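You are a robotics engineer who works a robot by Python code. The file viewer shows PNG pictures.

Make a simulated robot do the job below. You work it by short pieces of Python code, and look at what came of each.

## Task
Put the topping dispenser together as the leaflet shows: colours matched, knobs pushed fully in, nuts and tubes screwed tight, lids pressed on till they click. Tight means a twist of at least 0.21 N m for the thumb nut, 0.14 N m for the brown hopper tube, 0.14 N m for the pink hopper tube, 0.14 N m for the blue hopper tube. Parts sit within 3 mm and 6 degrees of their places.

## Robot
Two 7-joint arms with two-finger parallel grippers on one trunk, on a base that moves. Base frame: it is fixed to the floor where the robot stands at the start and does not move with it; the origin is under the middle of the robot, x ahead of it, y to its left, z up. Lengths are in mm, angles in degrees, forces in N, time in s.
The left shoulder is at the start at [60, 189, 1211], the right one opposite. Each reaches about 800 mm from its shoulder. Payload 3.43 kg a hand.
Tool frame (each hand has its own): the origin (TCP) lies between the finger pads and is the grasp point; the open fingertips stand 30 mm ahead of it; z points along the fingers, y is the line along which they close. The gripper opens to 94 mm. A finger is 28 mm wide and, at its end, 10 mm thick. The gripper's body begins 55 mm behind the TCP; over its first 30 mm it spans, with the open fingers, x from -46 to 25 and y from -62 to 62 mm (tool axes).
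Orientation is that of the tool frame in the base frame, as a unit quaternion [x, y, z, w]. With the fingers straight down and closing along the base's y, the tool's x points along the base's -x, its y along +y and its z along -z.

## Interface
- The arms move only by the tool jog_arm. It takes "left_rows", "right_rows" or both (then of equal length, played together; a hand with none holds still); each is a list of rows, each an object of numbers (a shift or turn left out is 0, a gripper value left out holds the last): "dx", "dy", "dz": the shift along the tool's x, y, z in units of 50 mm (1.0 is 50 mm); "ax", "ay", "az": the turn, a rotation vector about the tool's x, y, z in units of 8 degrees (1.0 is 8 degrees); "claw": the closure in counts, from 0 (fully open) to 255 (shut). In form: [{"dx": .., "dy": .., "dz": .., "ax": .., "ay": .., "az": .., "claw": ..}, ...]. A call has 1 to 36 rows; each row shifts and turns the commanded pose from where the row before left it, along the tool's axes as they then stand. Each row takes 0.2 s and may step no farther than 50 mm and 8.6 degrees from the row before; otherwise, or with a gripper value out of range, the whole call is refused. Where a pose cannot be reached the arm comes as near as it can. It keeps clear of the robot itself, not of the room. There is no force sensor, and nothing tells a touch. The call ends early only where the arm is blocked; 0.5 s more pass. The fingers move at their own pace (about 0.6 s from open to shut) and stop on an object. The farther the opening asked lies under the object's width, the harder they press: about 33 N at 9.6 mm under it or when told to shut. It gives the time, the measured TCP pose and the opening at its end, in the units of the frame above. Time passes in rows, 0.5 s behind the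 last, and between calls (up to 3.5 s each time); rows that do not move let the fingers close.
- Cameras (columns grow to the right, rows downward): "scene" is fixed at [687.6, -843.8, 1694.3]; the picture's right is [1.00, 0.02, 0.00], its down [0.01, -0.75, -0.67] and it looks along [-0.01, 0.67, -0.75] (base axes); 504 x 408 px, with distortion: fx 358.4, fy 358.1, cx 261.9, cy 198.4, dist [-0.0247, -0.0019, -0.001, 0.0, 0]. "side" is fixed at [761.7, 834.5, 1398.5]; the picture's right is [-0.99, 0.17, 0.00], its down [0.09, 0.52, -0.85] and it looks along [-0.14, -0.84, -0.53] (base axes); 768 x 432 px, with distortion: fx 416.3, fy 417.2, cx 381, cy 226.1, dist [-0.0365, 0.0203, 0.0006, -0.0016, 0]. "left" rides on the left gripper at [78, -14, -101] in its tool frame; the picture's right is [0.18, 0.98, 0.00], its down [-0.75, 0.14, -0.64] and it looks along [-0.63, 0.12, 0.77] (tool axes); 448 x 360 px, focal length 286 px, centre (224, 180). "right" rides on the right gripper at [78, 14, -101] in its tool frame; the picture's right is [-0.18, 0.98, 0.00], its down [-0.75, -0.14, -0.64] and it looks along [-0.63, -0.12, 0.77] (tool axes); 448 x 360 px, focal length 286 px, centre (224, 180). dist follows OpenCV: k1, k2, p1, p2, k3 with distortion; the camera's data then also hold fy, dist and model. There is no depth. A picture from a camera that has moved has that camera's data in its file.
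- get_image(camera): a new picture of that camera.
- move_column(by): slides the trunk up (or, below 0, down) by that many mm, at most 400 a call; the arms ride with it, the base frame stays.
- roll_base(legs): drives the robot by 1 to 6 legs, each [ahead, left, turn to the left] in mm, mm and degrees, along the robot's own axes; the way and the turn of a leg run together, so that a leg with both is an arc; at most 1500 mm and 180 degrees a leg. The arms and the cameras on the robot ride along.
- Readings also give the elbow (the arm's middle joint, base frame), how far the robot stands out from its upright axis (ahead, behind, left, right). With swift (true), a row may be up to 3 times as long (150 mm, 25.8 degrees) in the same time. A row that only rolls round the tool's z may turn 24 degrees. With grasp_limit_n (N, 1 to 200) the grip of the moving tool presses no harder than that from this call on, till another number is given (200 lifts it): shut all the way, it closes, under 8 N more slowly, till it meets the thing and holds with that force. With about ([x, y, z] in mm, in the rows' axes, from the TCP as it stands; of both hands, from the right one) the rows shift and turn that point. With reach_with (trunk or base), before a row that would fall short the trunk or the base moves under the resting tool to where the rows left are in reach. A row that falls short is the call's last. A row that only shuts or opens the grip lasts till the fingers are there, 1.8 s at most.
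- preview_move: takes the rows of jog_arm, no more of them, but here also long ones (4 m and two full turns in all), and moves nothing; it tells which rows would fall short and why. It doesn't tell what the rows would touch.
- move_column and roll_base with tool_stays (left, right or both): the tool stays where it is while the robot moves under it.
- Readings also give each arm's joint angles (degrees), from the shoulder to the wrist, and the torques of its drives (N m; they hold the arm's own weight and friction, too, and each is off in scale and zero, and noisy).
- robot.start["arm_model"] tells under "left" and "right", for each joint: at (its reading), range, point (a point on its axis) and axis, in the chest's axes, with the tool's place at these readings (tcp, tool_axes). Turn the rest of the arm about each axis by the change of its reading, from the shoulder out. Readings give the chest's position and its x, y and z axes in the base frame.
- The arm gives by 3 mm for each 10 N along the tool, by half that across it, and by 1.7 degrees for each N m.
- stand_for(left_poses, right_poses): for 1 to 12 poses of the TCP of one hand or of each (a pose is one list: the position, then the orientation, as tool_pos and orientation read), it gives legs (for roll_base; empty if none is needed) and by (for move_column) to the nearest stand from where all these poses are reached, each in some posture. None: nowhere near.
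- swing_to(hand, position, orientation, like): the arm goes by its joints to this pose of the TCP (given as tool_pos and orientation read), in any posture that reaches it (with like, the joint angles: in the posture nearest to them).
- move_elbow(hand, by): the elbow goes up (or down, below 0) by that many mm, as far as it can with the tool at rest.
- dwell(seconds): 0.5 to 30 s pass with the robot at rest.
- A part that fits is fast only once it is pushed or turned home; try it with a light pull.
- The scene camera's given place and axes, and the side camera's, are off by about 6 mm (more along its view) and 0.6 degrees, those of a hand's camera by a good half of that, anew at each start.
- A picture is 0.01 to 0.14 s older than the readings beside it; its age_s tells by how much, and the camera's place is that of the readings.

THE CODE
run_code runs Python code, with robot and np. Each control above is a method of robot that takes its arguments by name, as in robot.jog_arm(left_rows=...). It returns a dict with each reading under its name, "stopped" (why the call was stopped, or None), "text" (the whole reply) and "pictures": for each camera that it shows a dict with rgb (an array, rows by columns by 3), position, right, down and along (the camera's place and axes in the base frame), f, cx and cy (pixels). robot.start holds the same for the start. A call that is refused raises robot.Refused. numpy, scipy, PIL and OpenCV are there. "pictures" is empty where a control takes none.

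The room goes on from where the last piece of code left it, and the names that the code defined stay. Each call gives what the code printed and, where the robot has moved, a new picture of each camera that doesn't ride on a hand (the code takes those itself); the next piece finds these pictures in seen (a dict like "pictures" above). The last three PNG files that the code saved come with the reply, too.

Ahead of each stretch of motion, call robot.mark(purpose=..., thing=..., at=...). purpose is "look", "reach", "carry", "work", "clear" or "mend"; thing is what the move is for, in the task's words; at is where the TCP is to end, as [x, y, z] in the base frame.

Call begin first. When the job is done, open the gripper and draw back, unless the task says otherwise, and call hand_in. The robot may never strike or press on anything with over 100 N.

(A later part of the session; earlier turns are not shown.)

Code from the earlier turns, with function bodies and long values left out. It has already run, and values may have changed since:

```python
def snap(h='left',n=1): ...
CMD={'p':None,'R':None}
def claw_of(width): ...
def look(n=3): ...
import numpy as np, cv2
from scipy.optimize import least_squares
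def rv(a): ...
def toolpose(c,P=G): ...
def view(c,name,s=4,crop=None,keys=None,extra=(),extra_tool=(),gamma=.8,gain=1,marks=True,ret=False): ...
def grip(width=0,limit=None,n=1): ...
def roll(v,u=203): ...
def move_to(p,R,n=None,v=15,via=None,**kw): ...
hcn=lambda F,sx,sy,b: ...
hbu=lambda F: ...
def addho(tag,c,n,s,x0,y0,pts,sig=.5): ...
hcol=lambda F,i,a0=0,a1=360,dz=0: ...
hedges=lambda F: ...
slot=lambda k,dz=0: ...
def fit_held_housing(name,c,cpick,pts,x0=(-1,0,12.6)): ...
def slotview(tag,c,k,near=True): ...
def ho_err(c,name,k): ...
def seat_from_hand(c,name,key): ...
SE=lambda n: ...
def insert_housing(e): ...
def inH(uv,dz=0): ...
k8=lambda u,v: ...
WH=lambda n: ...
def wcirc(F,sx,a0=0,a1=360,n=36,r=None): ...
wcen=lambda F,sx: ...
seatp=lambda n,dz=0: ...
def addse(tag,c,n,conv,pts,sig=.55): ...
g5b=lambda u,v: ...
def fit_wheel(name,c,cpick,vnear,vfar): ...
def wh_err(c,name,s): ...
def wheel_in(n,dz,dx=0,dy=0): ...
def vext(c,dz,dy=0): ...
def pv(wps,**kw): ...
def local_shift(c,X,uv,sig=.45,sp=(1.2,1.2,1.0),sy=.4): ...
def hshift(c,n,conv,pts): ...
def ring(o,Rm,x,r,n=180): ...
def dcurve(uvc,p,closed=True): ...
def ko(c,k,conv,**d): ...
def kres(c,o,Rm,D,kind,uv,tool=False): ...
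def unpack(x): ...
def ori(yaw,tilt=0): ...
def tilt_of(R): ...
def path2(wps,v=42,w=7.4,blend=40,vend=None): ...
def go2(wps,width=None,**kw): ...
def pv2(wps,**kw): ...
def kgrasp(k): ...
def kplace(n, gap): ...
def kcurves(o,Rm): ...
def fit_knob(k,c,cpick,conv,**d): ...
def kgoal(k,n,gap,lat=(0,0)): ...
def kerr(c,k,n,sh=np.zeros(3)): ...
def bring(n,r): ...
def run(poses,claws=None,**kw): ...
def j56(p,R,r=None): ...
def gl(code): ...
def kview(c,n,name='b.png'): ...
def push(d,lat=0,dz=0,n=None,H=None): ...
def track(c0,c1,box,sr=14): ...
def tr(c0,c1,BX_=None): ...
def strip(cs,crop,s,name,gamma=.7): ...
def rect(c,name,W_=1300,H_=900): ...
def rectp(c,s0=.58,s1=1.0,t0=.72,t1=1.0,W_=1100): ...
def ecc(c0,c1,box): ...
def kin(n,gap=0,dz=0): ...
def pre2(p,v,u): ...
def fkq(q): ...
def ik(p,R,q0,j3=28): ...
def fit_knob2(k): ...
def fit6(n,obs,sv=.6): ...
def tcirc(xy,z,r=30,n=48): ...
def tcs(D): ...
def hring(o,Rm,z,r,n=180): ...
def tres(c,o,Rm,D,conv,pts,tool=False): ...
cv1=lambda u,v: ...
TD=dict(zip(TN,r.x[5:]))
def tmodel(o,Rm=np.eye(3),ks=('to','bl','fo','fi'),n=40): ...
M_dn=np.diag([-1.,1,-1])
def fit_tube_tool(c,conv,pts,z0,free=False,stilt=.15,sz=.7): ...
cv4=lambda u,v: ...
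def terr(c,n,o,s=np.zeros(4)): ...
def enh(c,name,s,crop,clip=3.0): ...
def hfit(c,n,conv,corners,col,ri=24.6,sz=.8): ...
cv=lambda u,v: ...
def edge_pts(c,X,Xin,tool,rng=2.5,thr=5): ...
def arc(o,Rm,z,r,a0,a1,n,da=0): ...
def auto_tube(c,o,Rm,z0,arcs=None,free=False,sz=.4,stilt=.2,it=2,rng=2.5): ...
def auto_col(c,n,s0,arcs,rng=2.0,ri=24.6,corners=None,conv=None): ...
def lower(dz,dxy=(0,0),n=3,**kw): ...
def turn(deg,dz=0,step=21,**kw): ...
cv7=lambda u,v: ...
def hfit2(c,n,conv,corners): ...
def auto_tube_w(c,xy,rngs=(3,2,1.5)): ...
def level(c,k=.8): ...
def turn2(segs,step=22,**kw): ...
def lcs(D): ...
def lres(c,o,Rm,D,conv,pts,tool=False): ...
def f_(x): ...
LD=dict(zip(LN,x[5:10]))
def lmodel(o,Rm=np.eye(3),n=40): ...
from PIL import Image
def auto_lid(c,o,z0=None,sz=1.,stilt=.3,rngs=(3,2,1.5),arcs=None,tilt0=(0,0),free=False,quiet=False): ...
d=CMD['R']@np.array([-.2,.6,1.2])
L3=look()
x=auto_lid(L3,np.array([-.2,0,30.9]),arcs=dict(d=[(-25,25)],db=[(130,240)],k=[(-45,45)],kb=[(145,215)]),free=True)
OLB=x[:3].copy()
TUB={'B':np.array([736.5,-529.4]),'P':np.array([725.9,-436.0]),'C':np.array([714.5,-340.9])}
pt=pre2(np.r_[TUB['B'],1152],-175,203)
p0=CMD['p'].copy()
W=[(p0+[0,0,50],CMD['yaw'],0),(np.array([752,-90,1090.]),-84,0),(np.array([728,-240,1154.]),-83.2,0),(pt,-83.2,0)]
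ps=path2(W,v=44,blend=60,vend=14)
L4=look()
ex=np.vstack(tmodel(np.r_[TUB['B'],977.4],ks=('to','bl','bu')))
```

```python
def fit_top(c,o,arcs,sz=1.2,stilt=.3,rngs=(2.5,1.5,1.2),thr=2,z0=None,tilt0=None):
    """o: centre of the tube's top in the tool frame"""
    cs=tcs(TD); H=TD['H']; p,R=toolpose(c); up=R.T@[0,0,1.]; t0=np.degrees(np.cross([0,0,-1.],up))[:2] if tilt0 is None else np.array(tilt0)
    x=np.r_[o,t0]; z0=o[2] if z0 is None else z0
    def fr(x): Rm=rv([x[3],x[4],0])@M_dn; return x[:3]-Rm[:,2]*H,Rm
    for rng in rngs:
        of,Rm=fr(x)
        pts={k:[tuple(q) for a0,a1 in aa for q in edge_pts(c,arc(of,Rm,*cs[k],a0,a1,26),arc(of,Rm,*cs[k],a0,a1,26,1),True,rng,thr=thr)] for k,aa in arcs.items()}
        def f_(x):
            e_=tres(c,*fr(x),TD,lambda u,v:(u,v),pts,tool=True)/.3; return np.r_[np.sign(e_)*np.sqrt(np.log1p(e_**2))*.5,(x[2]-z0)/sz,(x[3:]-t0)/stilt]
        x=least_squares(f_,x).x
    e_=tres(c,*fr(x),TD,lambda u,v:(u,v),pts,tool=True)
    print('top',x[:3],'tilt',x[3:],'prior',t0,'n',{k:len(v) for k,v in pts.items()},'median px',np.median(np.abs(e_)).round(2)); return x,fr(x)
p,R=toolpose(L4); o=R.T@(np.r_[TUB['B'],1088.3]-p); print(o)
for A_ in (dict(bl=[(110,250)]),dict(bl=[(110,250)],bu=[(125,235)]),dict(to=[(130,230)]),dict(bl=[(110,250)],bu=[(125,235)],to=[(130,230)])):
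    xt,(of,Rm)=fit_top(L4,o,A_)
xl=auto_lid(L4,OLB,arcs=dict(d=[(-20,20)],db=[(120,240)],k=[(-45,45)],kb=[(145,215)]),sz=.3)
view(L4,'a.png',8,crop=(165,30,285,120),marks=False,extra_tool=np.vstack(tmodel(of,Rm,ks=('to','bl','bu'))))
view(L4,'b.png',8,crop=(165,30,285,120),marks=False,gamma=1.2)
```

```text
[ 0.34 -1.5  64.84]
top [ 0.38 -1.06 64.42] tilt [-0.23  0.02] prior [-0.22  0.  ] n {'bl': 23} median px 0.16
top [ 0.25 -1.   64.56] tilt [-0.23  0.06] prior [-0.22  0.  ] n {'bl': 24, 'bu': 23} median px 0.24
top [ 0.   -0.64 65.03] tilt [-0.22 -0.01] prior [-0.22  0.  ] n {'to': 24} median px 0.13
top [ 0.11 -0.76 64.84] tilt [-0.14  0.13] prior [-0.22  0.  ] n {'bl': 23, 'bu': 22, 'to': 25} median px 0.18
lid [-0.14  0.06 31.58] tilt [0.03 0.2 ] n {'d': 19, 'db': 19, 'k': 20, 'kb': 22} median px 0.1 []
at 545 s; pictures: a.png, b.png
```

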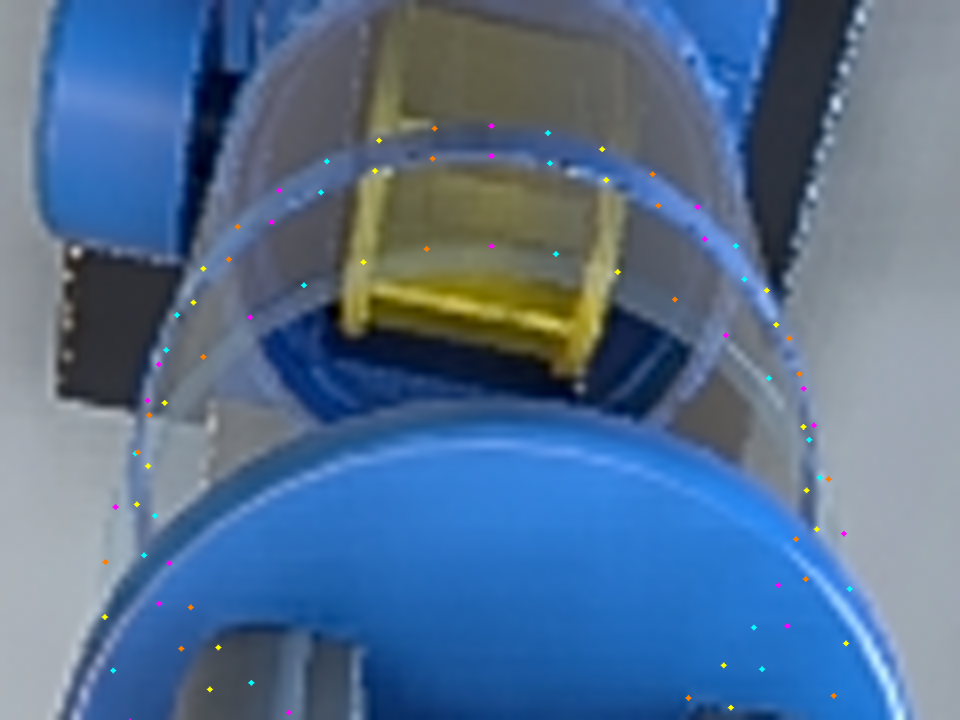

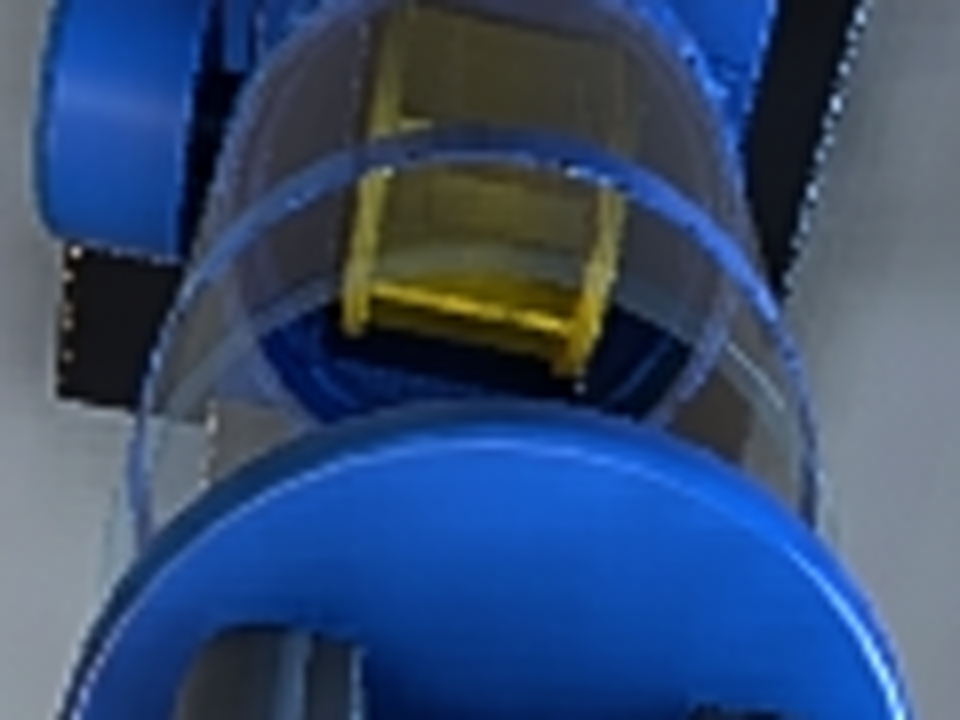

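```python
TA=dict(bl=[(110,250)],bu=[(125,235)],to=[(135,225)])
LA=dict(d=[(-20,20)],db=[(120,240)],k=[(-45,45)],kb=[(145,215)])
d=CMD['R']@np.array([.2,-.6,18.5])
robot.mark(purpose='carry',thing='blue lid',at=[float(CMD['p'][0]+d[0]),float(CMD['p'][1]+d[1]),1122.5])
move_to(CMD['p']+d,level(L4,.5)@CMD['R'],n=4)
L5=look(); print(toolpose(L5))
o=np.array([0,-.1,46.3])
for A_ in (dict(bl=[(120,240)]),dict(bl=[(120,240)],bu=[(135,225)])):
    xt,(of,Rm)=fit_top(L5,o,A_,sz=.7)
view(L5,'a.png',7,crop=(160,40,290,140),marks=False,extra_tool=np.vstack(tmodel(of,Rm,ks=('to','bl','bu'))))
view(L5,'b.png',7,crop=(160,40,290,140),marks=False,gamma=1.2)
```

```text
t 546.4 cmd [ 737.21 -529.81 1133.5 ] -83.26 | read-cmd [ 0.69  0.11 -0.5 ] fk-cmd [0.47 1.22 1.35] rot [ 0.04  0.52 -0.01] [-0.09  0.27 -0.06] w 20.4
    q [32.0, 33.5, 21.7, 73.4, 0.2, 51.4, -34.6] tau [-0.1, -16.17, -10.34, -4.16, 0.03, -0.09, -0.03] chest [233.0, -145.7, 1287.1]
view 198 cam in cmd frame [  77.85  -13.46 -101.13]
(array([ 737.43, -529.57, 1133.44]), array([[-0.12,  0.99, -0.  ],
       [ 0.99,  0.12,  0.  ],
       [ 0.  , -0.  , -1.  ]]))
top [-0.97 -0.56 46.23] tilt [-0.26 -0.03] prior [-0.26 -0.04] n {'bl': 22} median px 0.11
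top [-1.04 -0.49 46.15] tilt [-0.24  0.04] prior [-0.26 -0.04] n {'bl': 22, 'bu': 21} median px 0.18
at 546 s; pictures: scene, side, a.png, b.png
```

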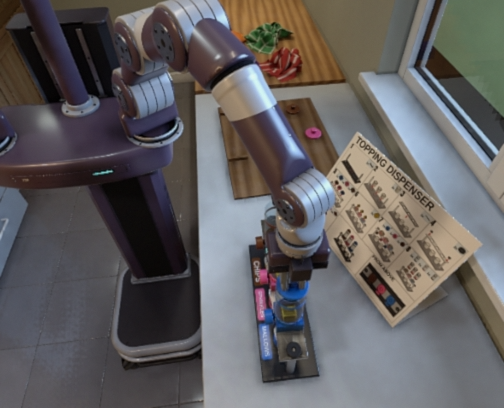

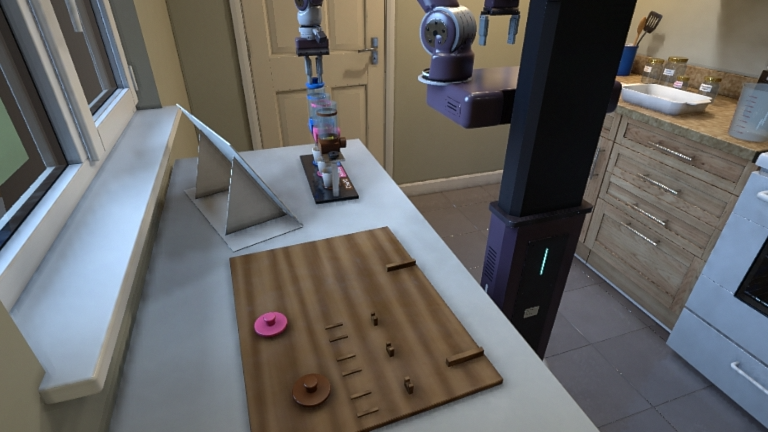

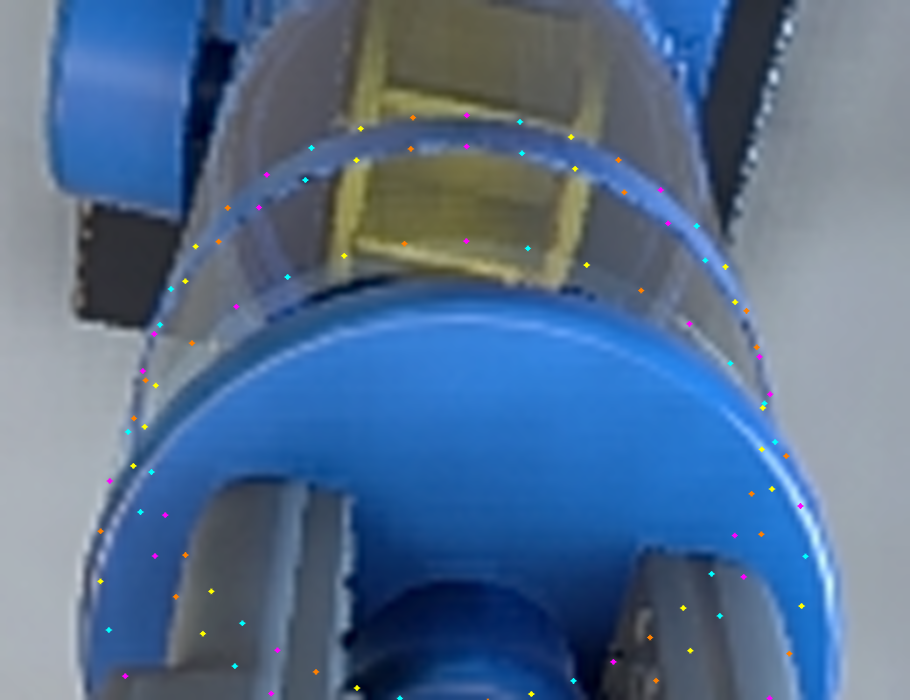

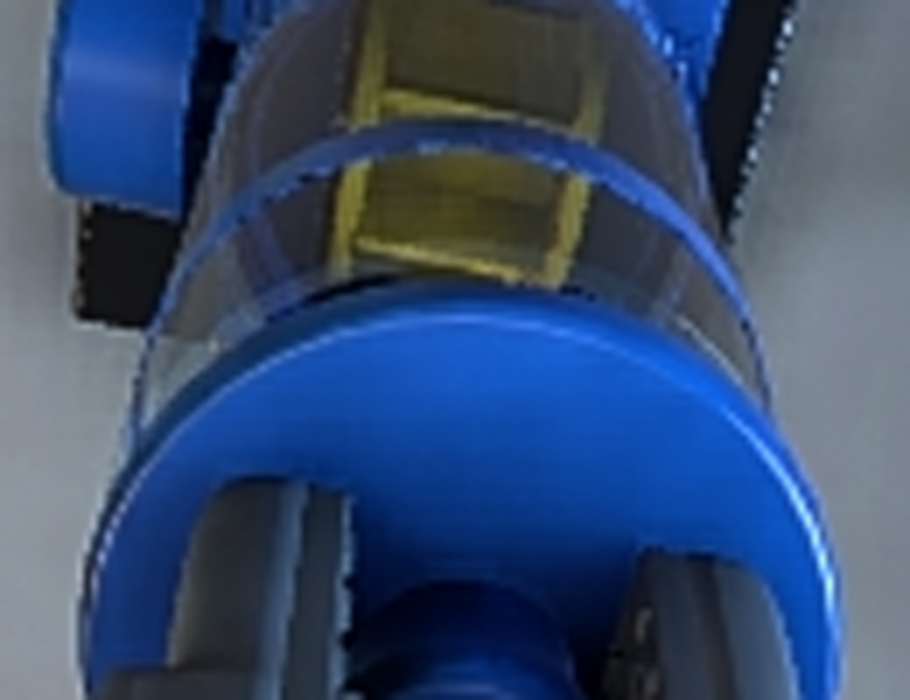

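```python
d=CMD['R']@np.array([-.7,-.45,0])
move_to(CMD['p']+[d[0],d[1],-7.0],CMD['R'],n=4,via=[CMD['p']+[d[0],d[1],-1.5]])
L6=look()
xt,(of,Rm)=fit_top(L6,np.array([-.2,0,39.2]),dict(bl=[(125,235)],bu=[(140,220)]),sz=.5)
xl=auto_lid(L6,OLB,arcs=LA,sz=.3)
print(ecc(L5,L6,(205,172,245,186)))
view(L6,'a.png',7,crop=(160,40,290,140),marks=False,extra_tool=np.vstack(tmodel(of,Rm,ks=('to','bl','bu'))))
```

```text
t 547.6 cmd [ 736.84 -530.56 1126.5 ] -83.26 | read-cmd [ 0.36 -0.54 -0.2 ] fk-cmd [0.09 1.64 1.18] rot [ 0.04  0.52 -0.01] [-0.03  0.32  0.04] w 20.4
    q [31.9, 34.2, 22.0, 73.3, 0.2, 50.6, -34.4] tau [-0.08, -16.02, -10.54, -4.51, 0.04, -0.17, -0.02] chest [232.8, -145.4, 1287.1]
view 199 cam in cmd frame [  78.71  -13.5  -102.23]
top [-0.25 -0.03 39.16] tilt [-0.24 -0.03] prior [-0.26 -0.07] n {'bl': 25, 'bu': 21} median px 0.17
lid [-0.11  0.13 31.55] tilt [-0.01  0.19] n {'d': 20, 'db': 21, 'k': 20, 'kb': 22} median px 0.16 []
(-0.04, 0.07, 0.996)
at 548 s; pictures: scene, side, a.png
```

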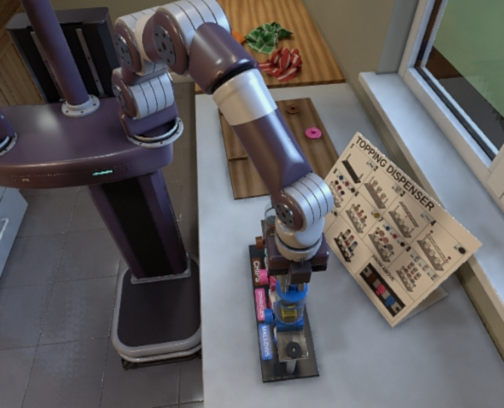

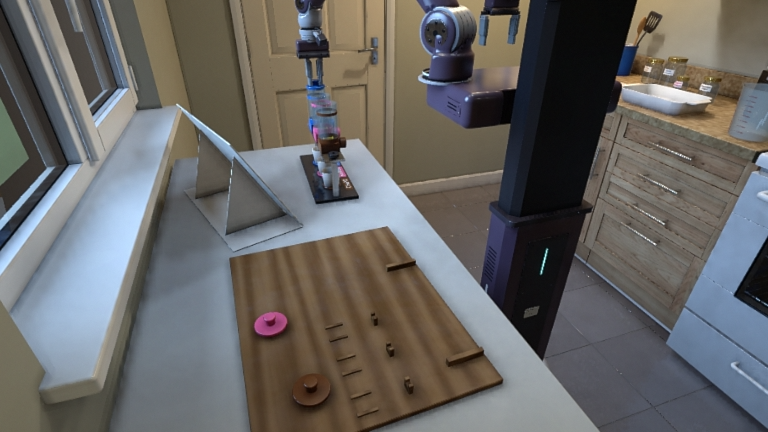

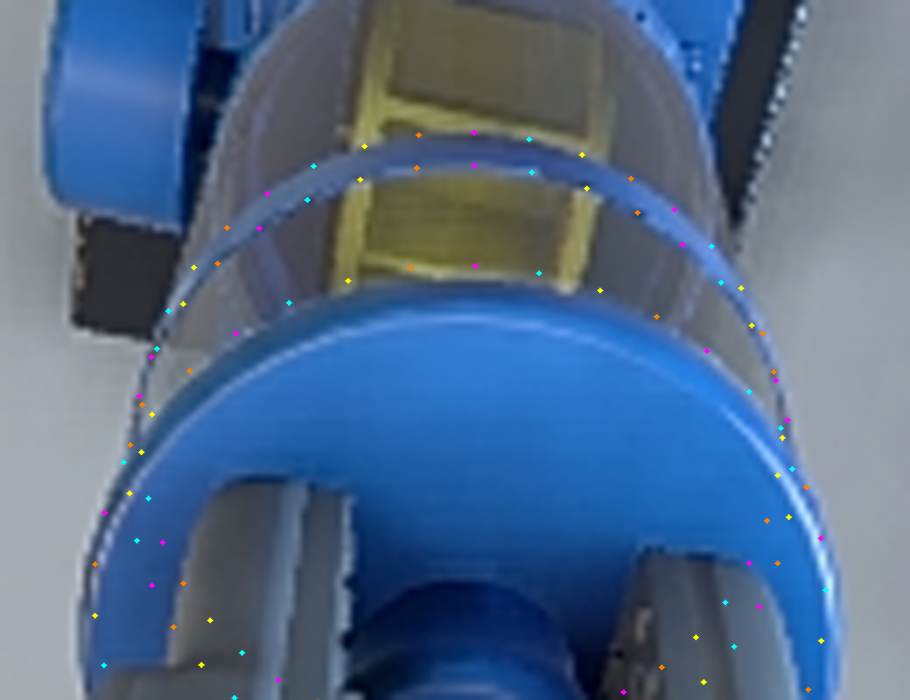

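```python
robot.mark(purpose='work',thing='blue lid',at=[736.8,-530.6,1122.5])
S6=snap('side',6); C6=snap('scene',6)
r=lower(6.5,n=4)
L7=look(); S7=snap('side',6); C7=snap('scene',6)
xt,(of,Rm)=fit_top(L7,np.array([-.2,0,35.5]),dict(bl=[(125,235)],bu=[(140,220)]),sz=1.5)
xl=auto_lid(L7,OLB,arcs=LA,sz=.3)
print('lid in hand',ecc(L6,L7,(205,172,245,186)))
view(L7,'a.png',7,crop=(160,40,290,140),marks=False,extra_tool=np.vstack(tmodel(of,Rm,ks=('to','bl','bu'))))
def pair(cs,box,s,name,gamma=.9):
    ims=[Image.fromarray((255*(np.clip(np.asarray(c['rgb'],float)[box[1]:box[3],box[0]:box[2]],0,255)/255)**gamma).astype('uint8')).resize(((box[2]-box[0])*s,(box[3]-box[1])*s),Image.BICUBIC) for c in cs]
    o=Image.new('RGB',(sum(i.width for i in ims),ims[0].height)); x_=0
    for i in ims: o.paste(i,(x_,0)); x_+=i.width
    o.save(name)
pair([S6,S7],(295,55,345,125),12,'b.png'); pair([C6,C7],(265,260,320,335),11,'c.png')
```

```text
t 548.5 cmd z 1120.0 dev [-0.31  1.07  6.48] tau [-0.2, -11.19, -7.59, -3.09, 0.17, -0.34, -0.04] w 20.4
view 202 cam in cmd frame [  79.81  -12.55 -107.23]
top [ 0.45 -0.26 35.43] tilt [-0.07  0.14] prior [-0.06  0.13] n {'bl': 23, 'bu': 24} median px 0.21
lid [-0.13  0.11 31.59] tilt [0.04 0.21] n {'d': 19, 'db': 20, 'k': 20, 'kb': 22} median px 0.12 []
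lid in hand (0.04, 0.07, 0.995)
at 549 s; pictures: scene, side, a.png, b.png, c.png
```

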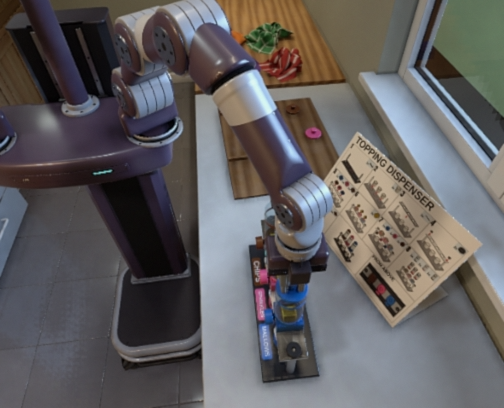

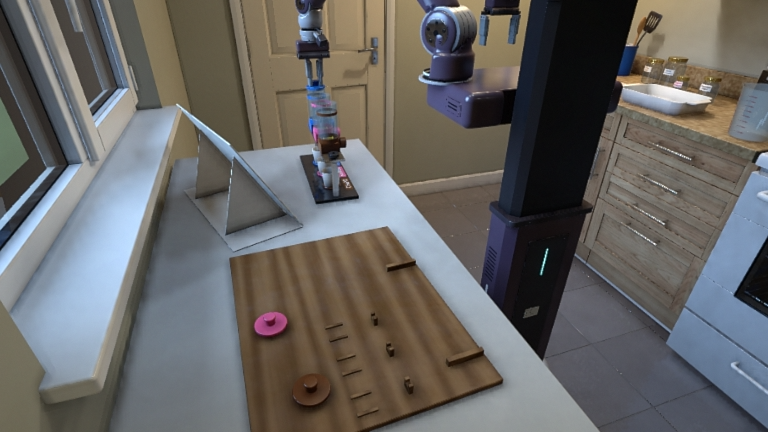

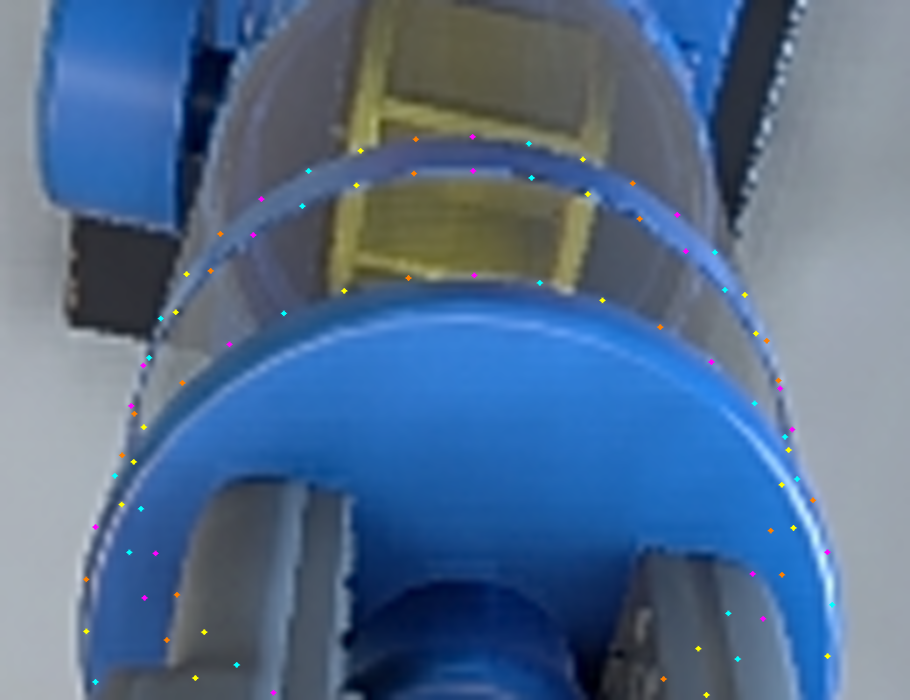

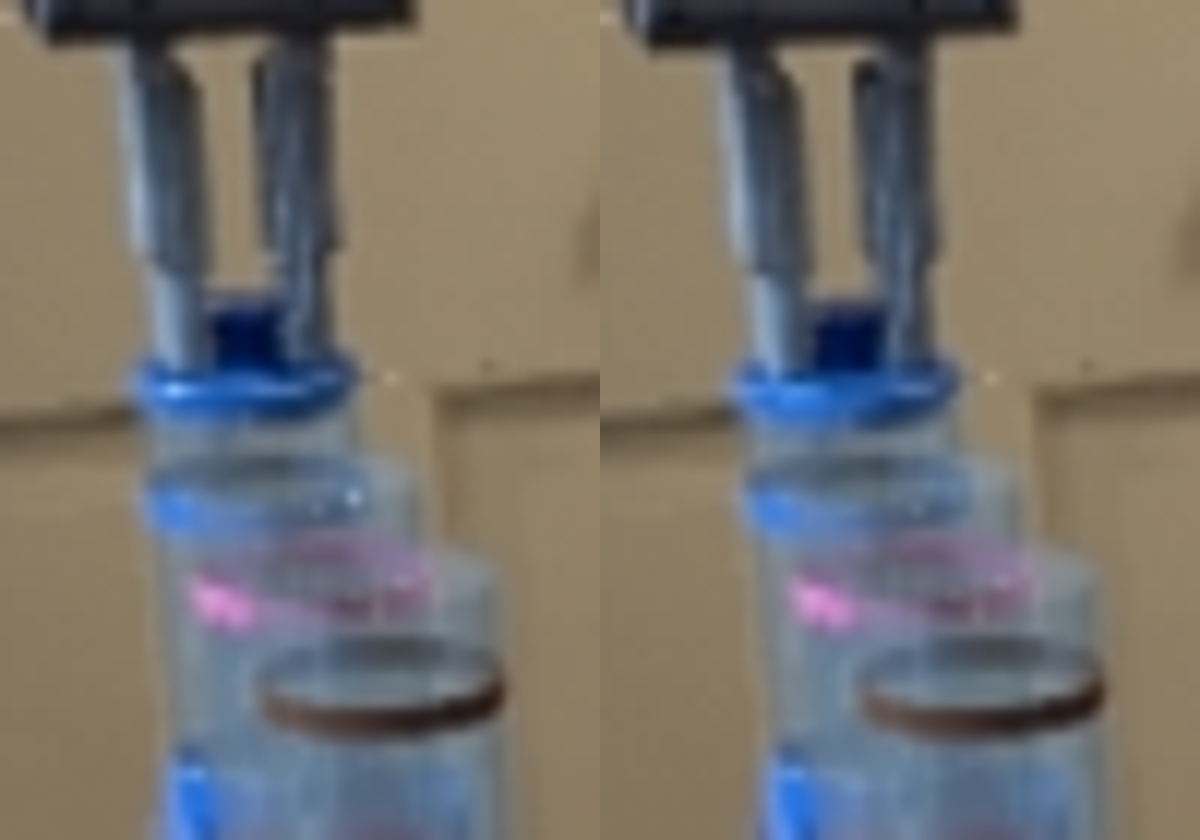

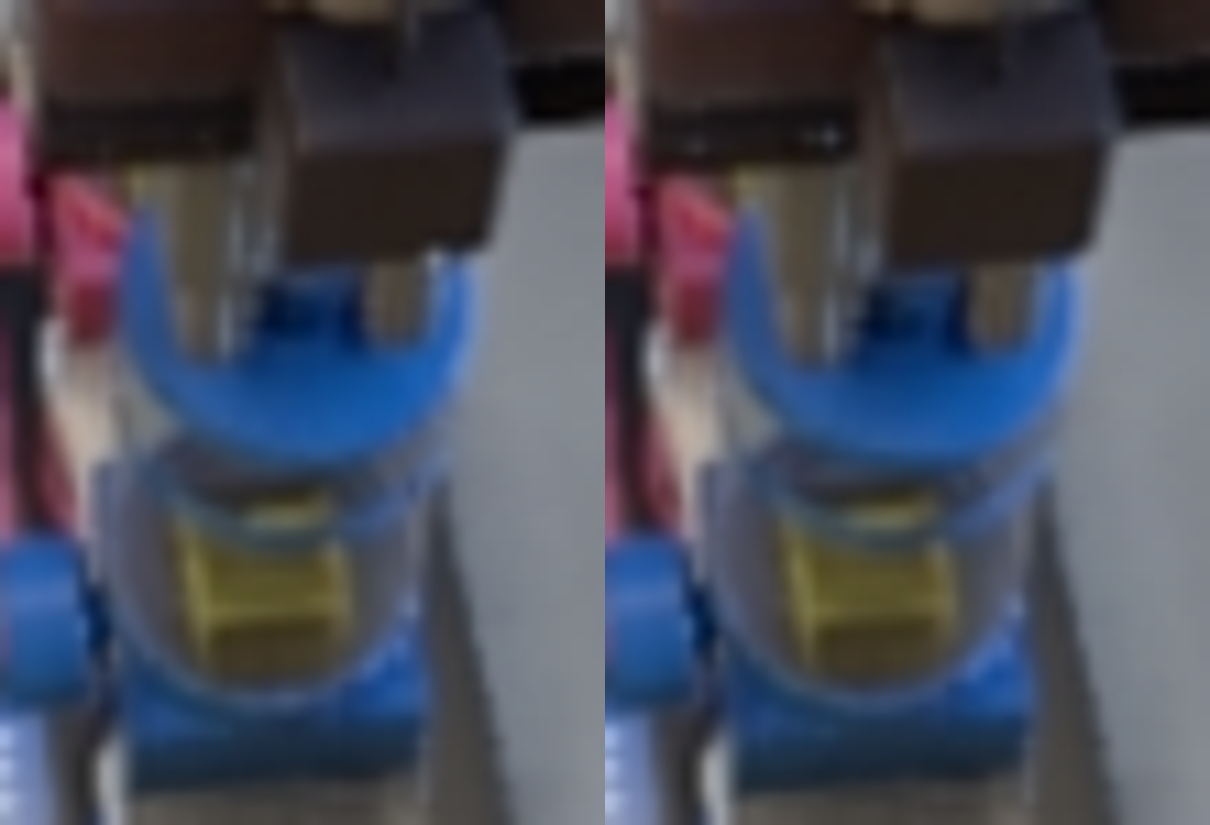

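```python
def sink(S0,S1,box): 
    a=ecc(S0,S1,box); return a, round(a[1]/ (417.2/1400*0.97),2)
BH=(297,42,331,62); BL=(303,72,328,92)
print('hand',sink(S6,S7,BH),'lid',sink(S6,S7,BL),'door',ecc(S6,S7,(335,60,375,100)))
r=lower(5,n=4)
L8=look(); S8=snap('side',6); C8=snap('scene',6)
print('hand',sink(S6,S8,BH),'lid',sink(S6,S8,BL),'door',ecc(S6,S8,(335,60,375,100)))
xt,(of,Rm)=fit_top(L8,np.array([-.2,0,35.5]),dict(bl=[(125,235)],bu=[(140,220)]),sz=1.5)
print('lid in hand',ecc(L6,L8,(205,172,245,186)))
view(L8,'a.png',7,crop=(160,40,290,140),marks=False,extra_tool=np.vstack(tmodel(of,Rm,ks=('to','bl','bu'))))
pair([S6,S7,S8],(295,55,345,125),10,'b.png')
```

```text
hand ((0.15, 0.52, 0.992), 1.8) lid ((0.03, 0.23, 0.986), 0.8) door (-0.01, 0.01, 1.0)
t 549.4 cmd z 1115.0 dev [-0.66  0.86  9.09] tau [-0.38, -8.32, -4.71, -1.04, 0.24, -0.39, -0.07] w 20.4
view 205 cam in cmd frame [  79.88  -13.14 -110.43]
hand ((0.38, 0.99, 0.99), 3.42) lid ((0.1, 0.57, 0.976), 1.97) door (-0.01, 0.01, 1.0)
top [-0.12  0.09 34.94] tilt [0.08 0.32] prior [0.04 0.22] n {'bl': 25, 'bu': 24} median px 0.23
lid in hand (0.01, -0.06, 0.994)
at 549 s; pictures: scene, side, a.png, b.png
```

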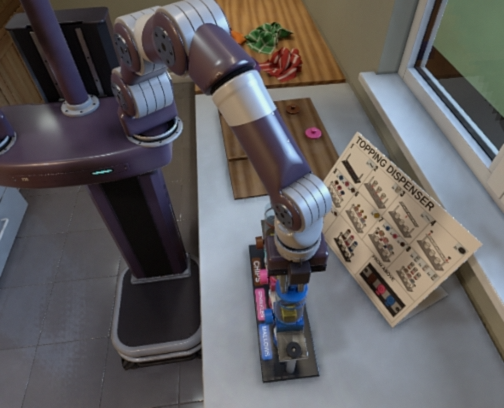

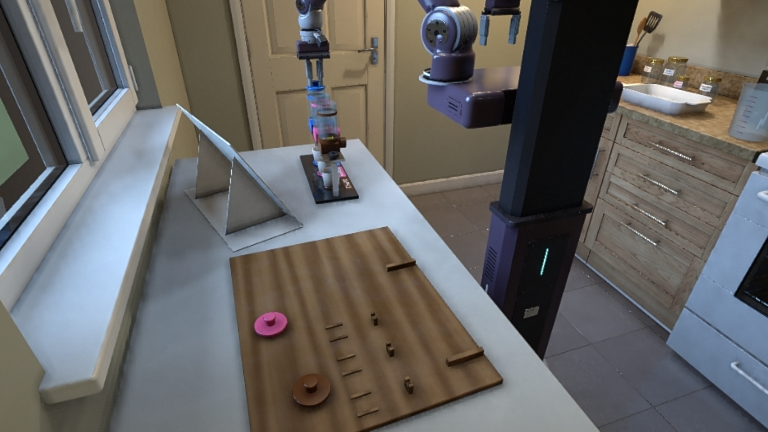

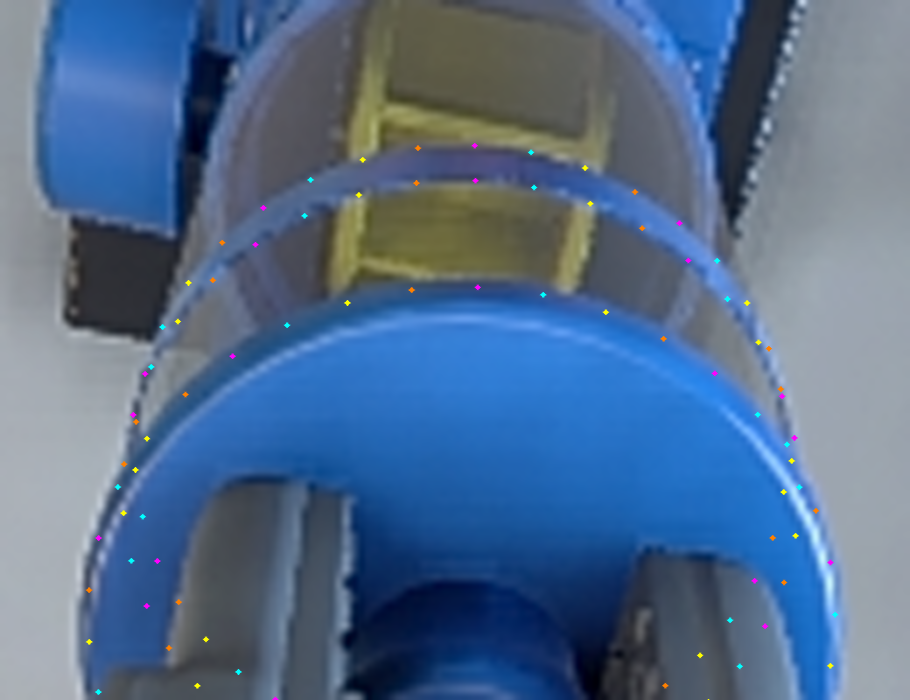

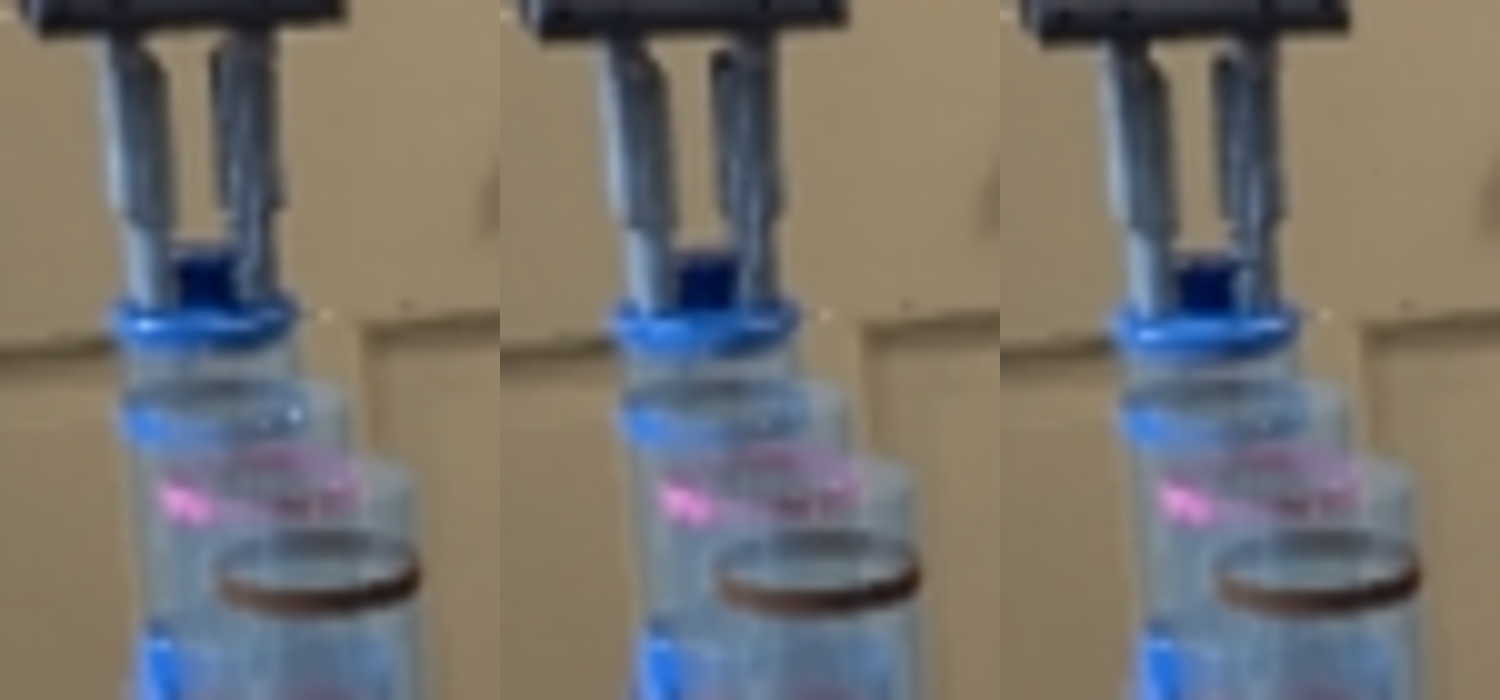

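```python
r=lower(5,n=3)
L9=look(); S9=snap('side',6); C9=snap('scene',6)
print('hand',sink(S6,S9,BH),'lid',sink(S6,S9,BL),'door',ecc(S6,S9,(335,60,375,100)))
xt,(of,Rm)=fit_top(L9,np.array([-.2,0,35.2]),dict(bl=[(125,235)],bu=[(140,220)]),sz=1.5)
print('lid in hand',ecc(L6,L9,(205,172,245,186)),'band 8->9',ecc(L8,L9,(180,55,275,78)))
view(L9,'a.png',7,crop=(160,40,290,140),marks=False,extra_tool=np.vstack(tmodel(of,Rm,ks=('to','bl','bu'))))
pair([S7,S8,S9],(295,55,345,125),10,'b.png')
```

```text
t 550.1 cmd z 1110.0 dev [-1.04  0.46 14.86] tau [-2.0, -3.11, -2.18, 0.11, 0.57, -0.7, 0.0] w 20.4
view 208 cam in cmd frame [  79.82  -13.44 -115.33]
hand ((0.48, 1.02, 0.988), 3.53) lid ((0.11, 0.55, 0.971), 1.9) door (-0.03, 0.01, 1.0)
top [-0.05  0.04 34.76] tilt [0.17 0.45] prior [0.15 0.33] n {'bl': 23, 'bu': 25} median px 0.22
lid in hand (-0.0, -0.15, 0.993) band 8->9 (-0.11, -0.26, 0.986)
at 550 s; pictures: scene, side, a.png, b.png
```

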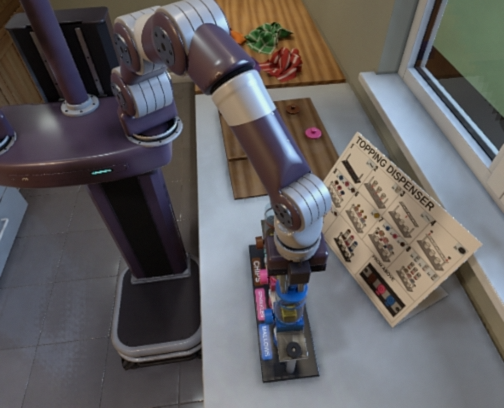

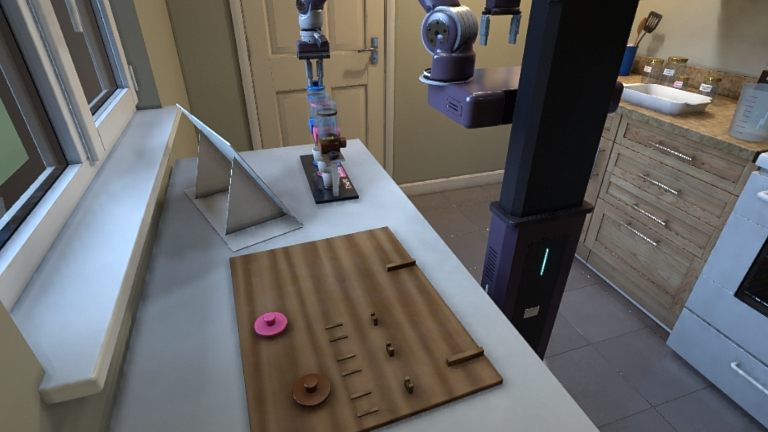

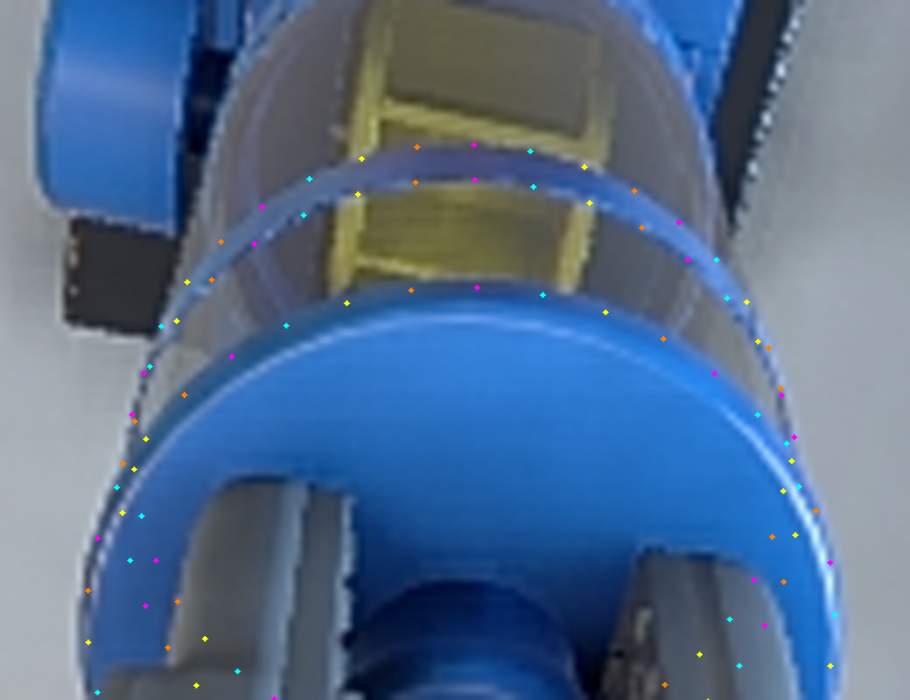

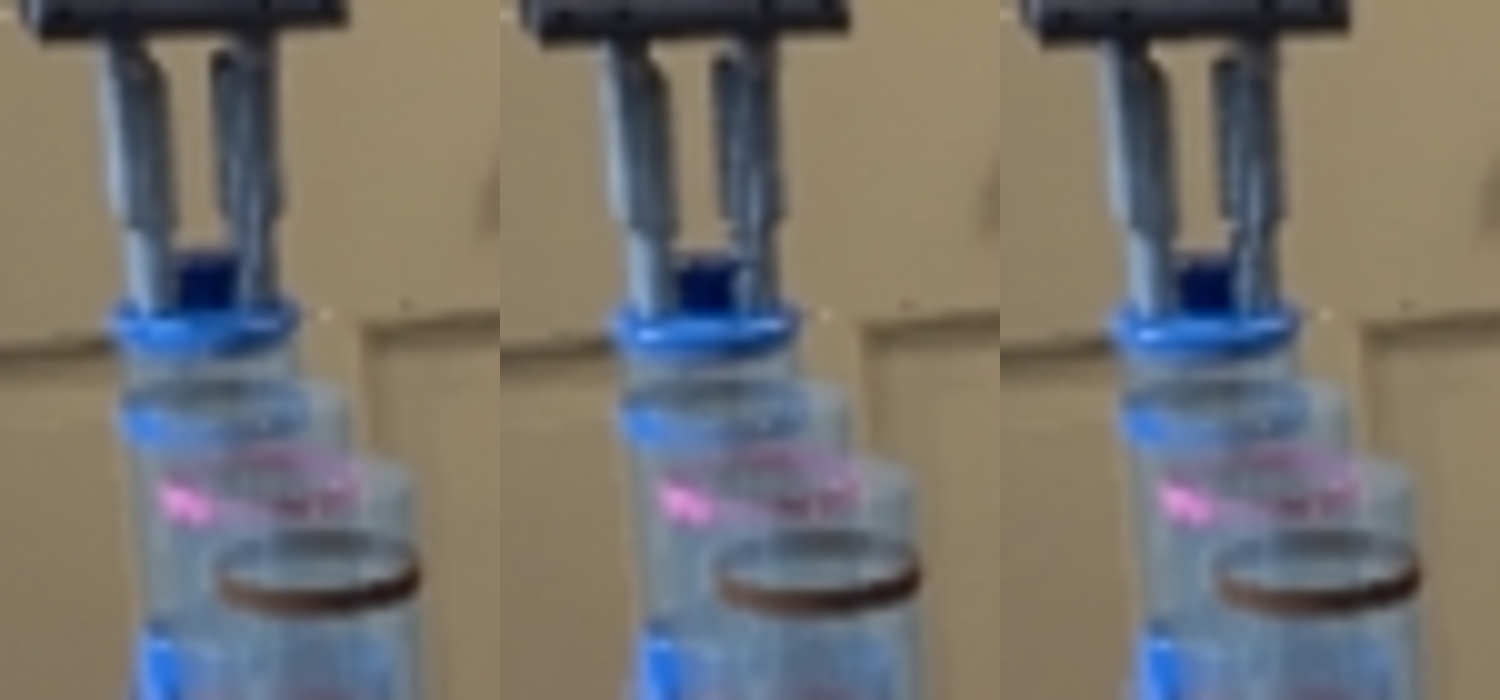

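```python
robot.mark(purpose='work',thing='blue lid',at=[736.8,-530.6,1126.])
r=lower(-16.2,n=4)
L10=look(); S10=snap('side',6); C10=snap('scene',6)
print('hand',sink(S9,S10,BH),'lid',sink(S9,S10,BL))
xt,(of,Rm)=fit_top(L10,np.array([-.2,0,35.2]),dict(bl=[(125,235)],bu=[(140,220)]),sz=1.5)
print('lid in hand',ecc(L9,L10,(205,172,245,186)),'band 9->10',ecc(L9,L10,(180,55,275,78)),'band 6->10',ecc(L6,L10,(180,55,275,78)))
print('housing scene',ecc(C9,C10,(266,306,308,332)),'nut scene',ecc(C9,C10,(278,336,308,362)))
view(L10,'a.png',7,crop=(160,40,290,140),marks=False,extra_tool=np.vstack(tmodel(of,Rm,ks=('to','bl','bu'))))
pair([S6,S9,S10],(295,55,345,125),10,'b.png'); pair([C9,C10],(262,280,317,365),11,'c.png')
```

```text
t 551.4 cmd z 1126.2 dev [-0.47  0.33  0.45] tau [0.05, -16.82, -11.03, -4.62, 0.05, -0.01, -0.03] w 20.4
view 211 cam in cmd frame [  78.47  -12.32 -102.02]
hand ((-0.57, -0.49, 0.987), -1.7) lid ((-0.21, -0.42, 0.976), -1.45)
top [-0.01  0.02 34.78] tilt [-0.11  0.07] prior [-0.15 -0.03] n {'bl': 25, 'bu': 24} median px 0.18
lid in hand (-0.05, 0.16, 0.995) band 9->10 (0.21, 0.45, 0.978) band 6->10 (-0.4, 1.14, 0.965)
housing scene (-0.01, 0.0, 0.984) nut scene (0.08, 0.02, 0.994)
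at 551 s; pictures: scene, side, a.png, b.png, c.png
```

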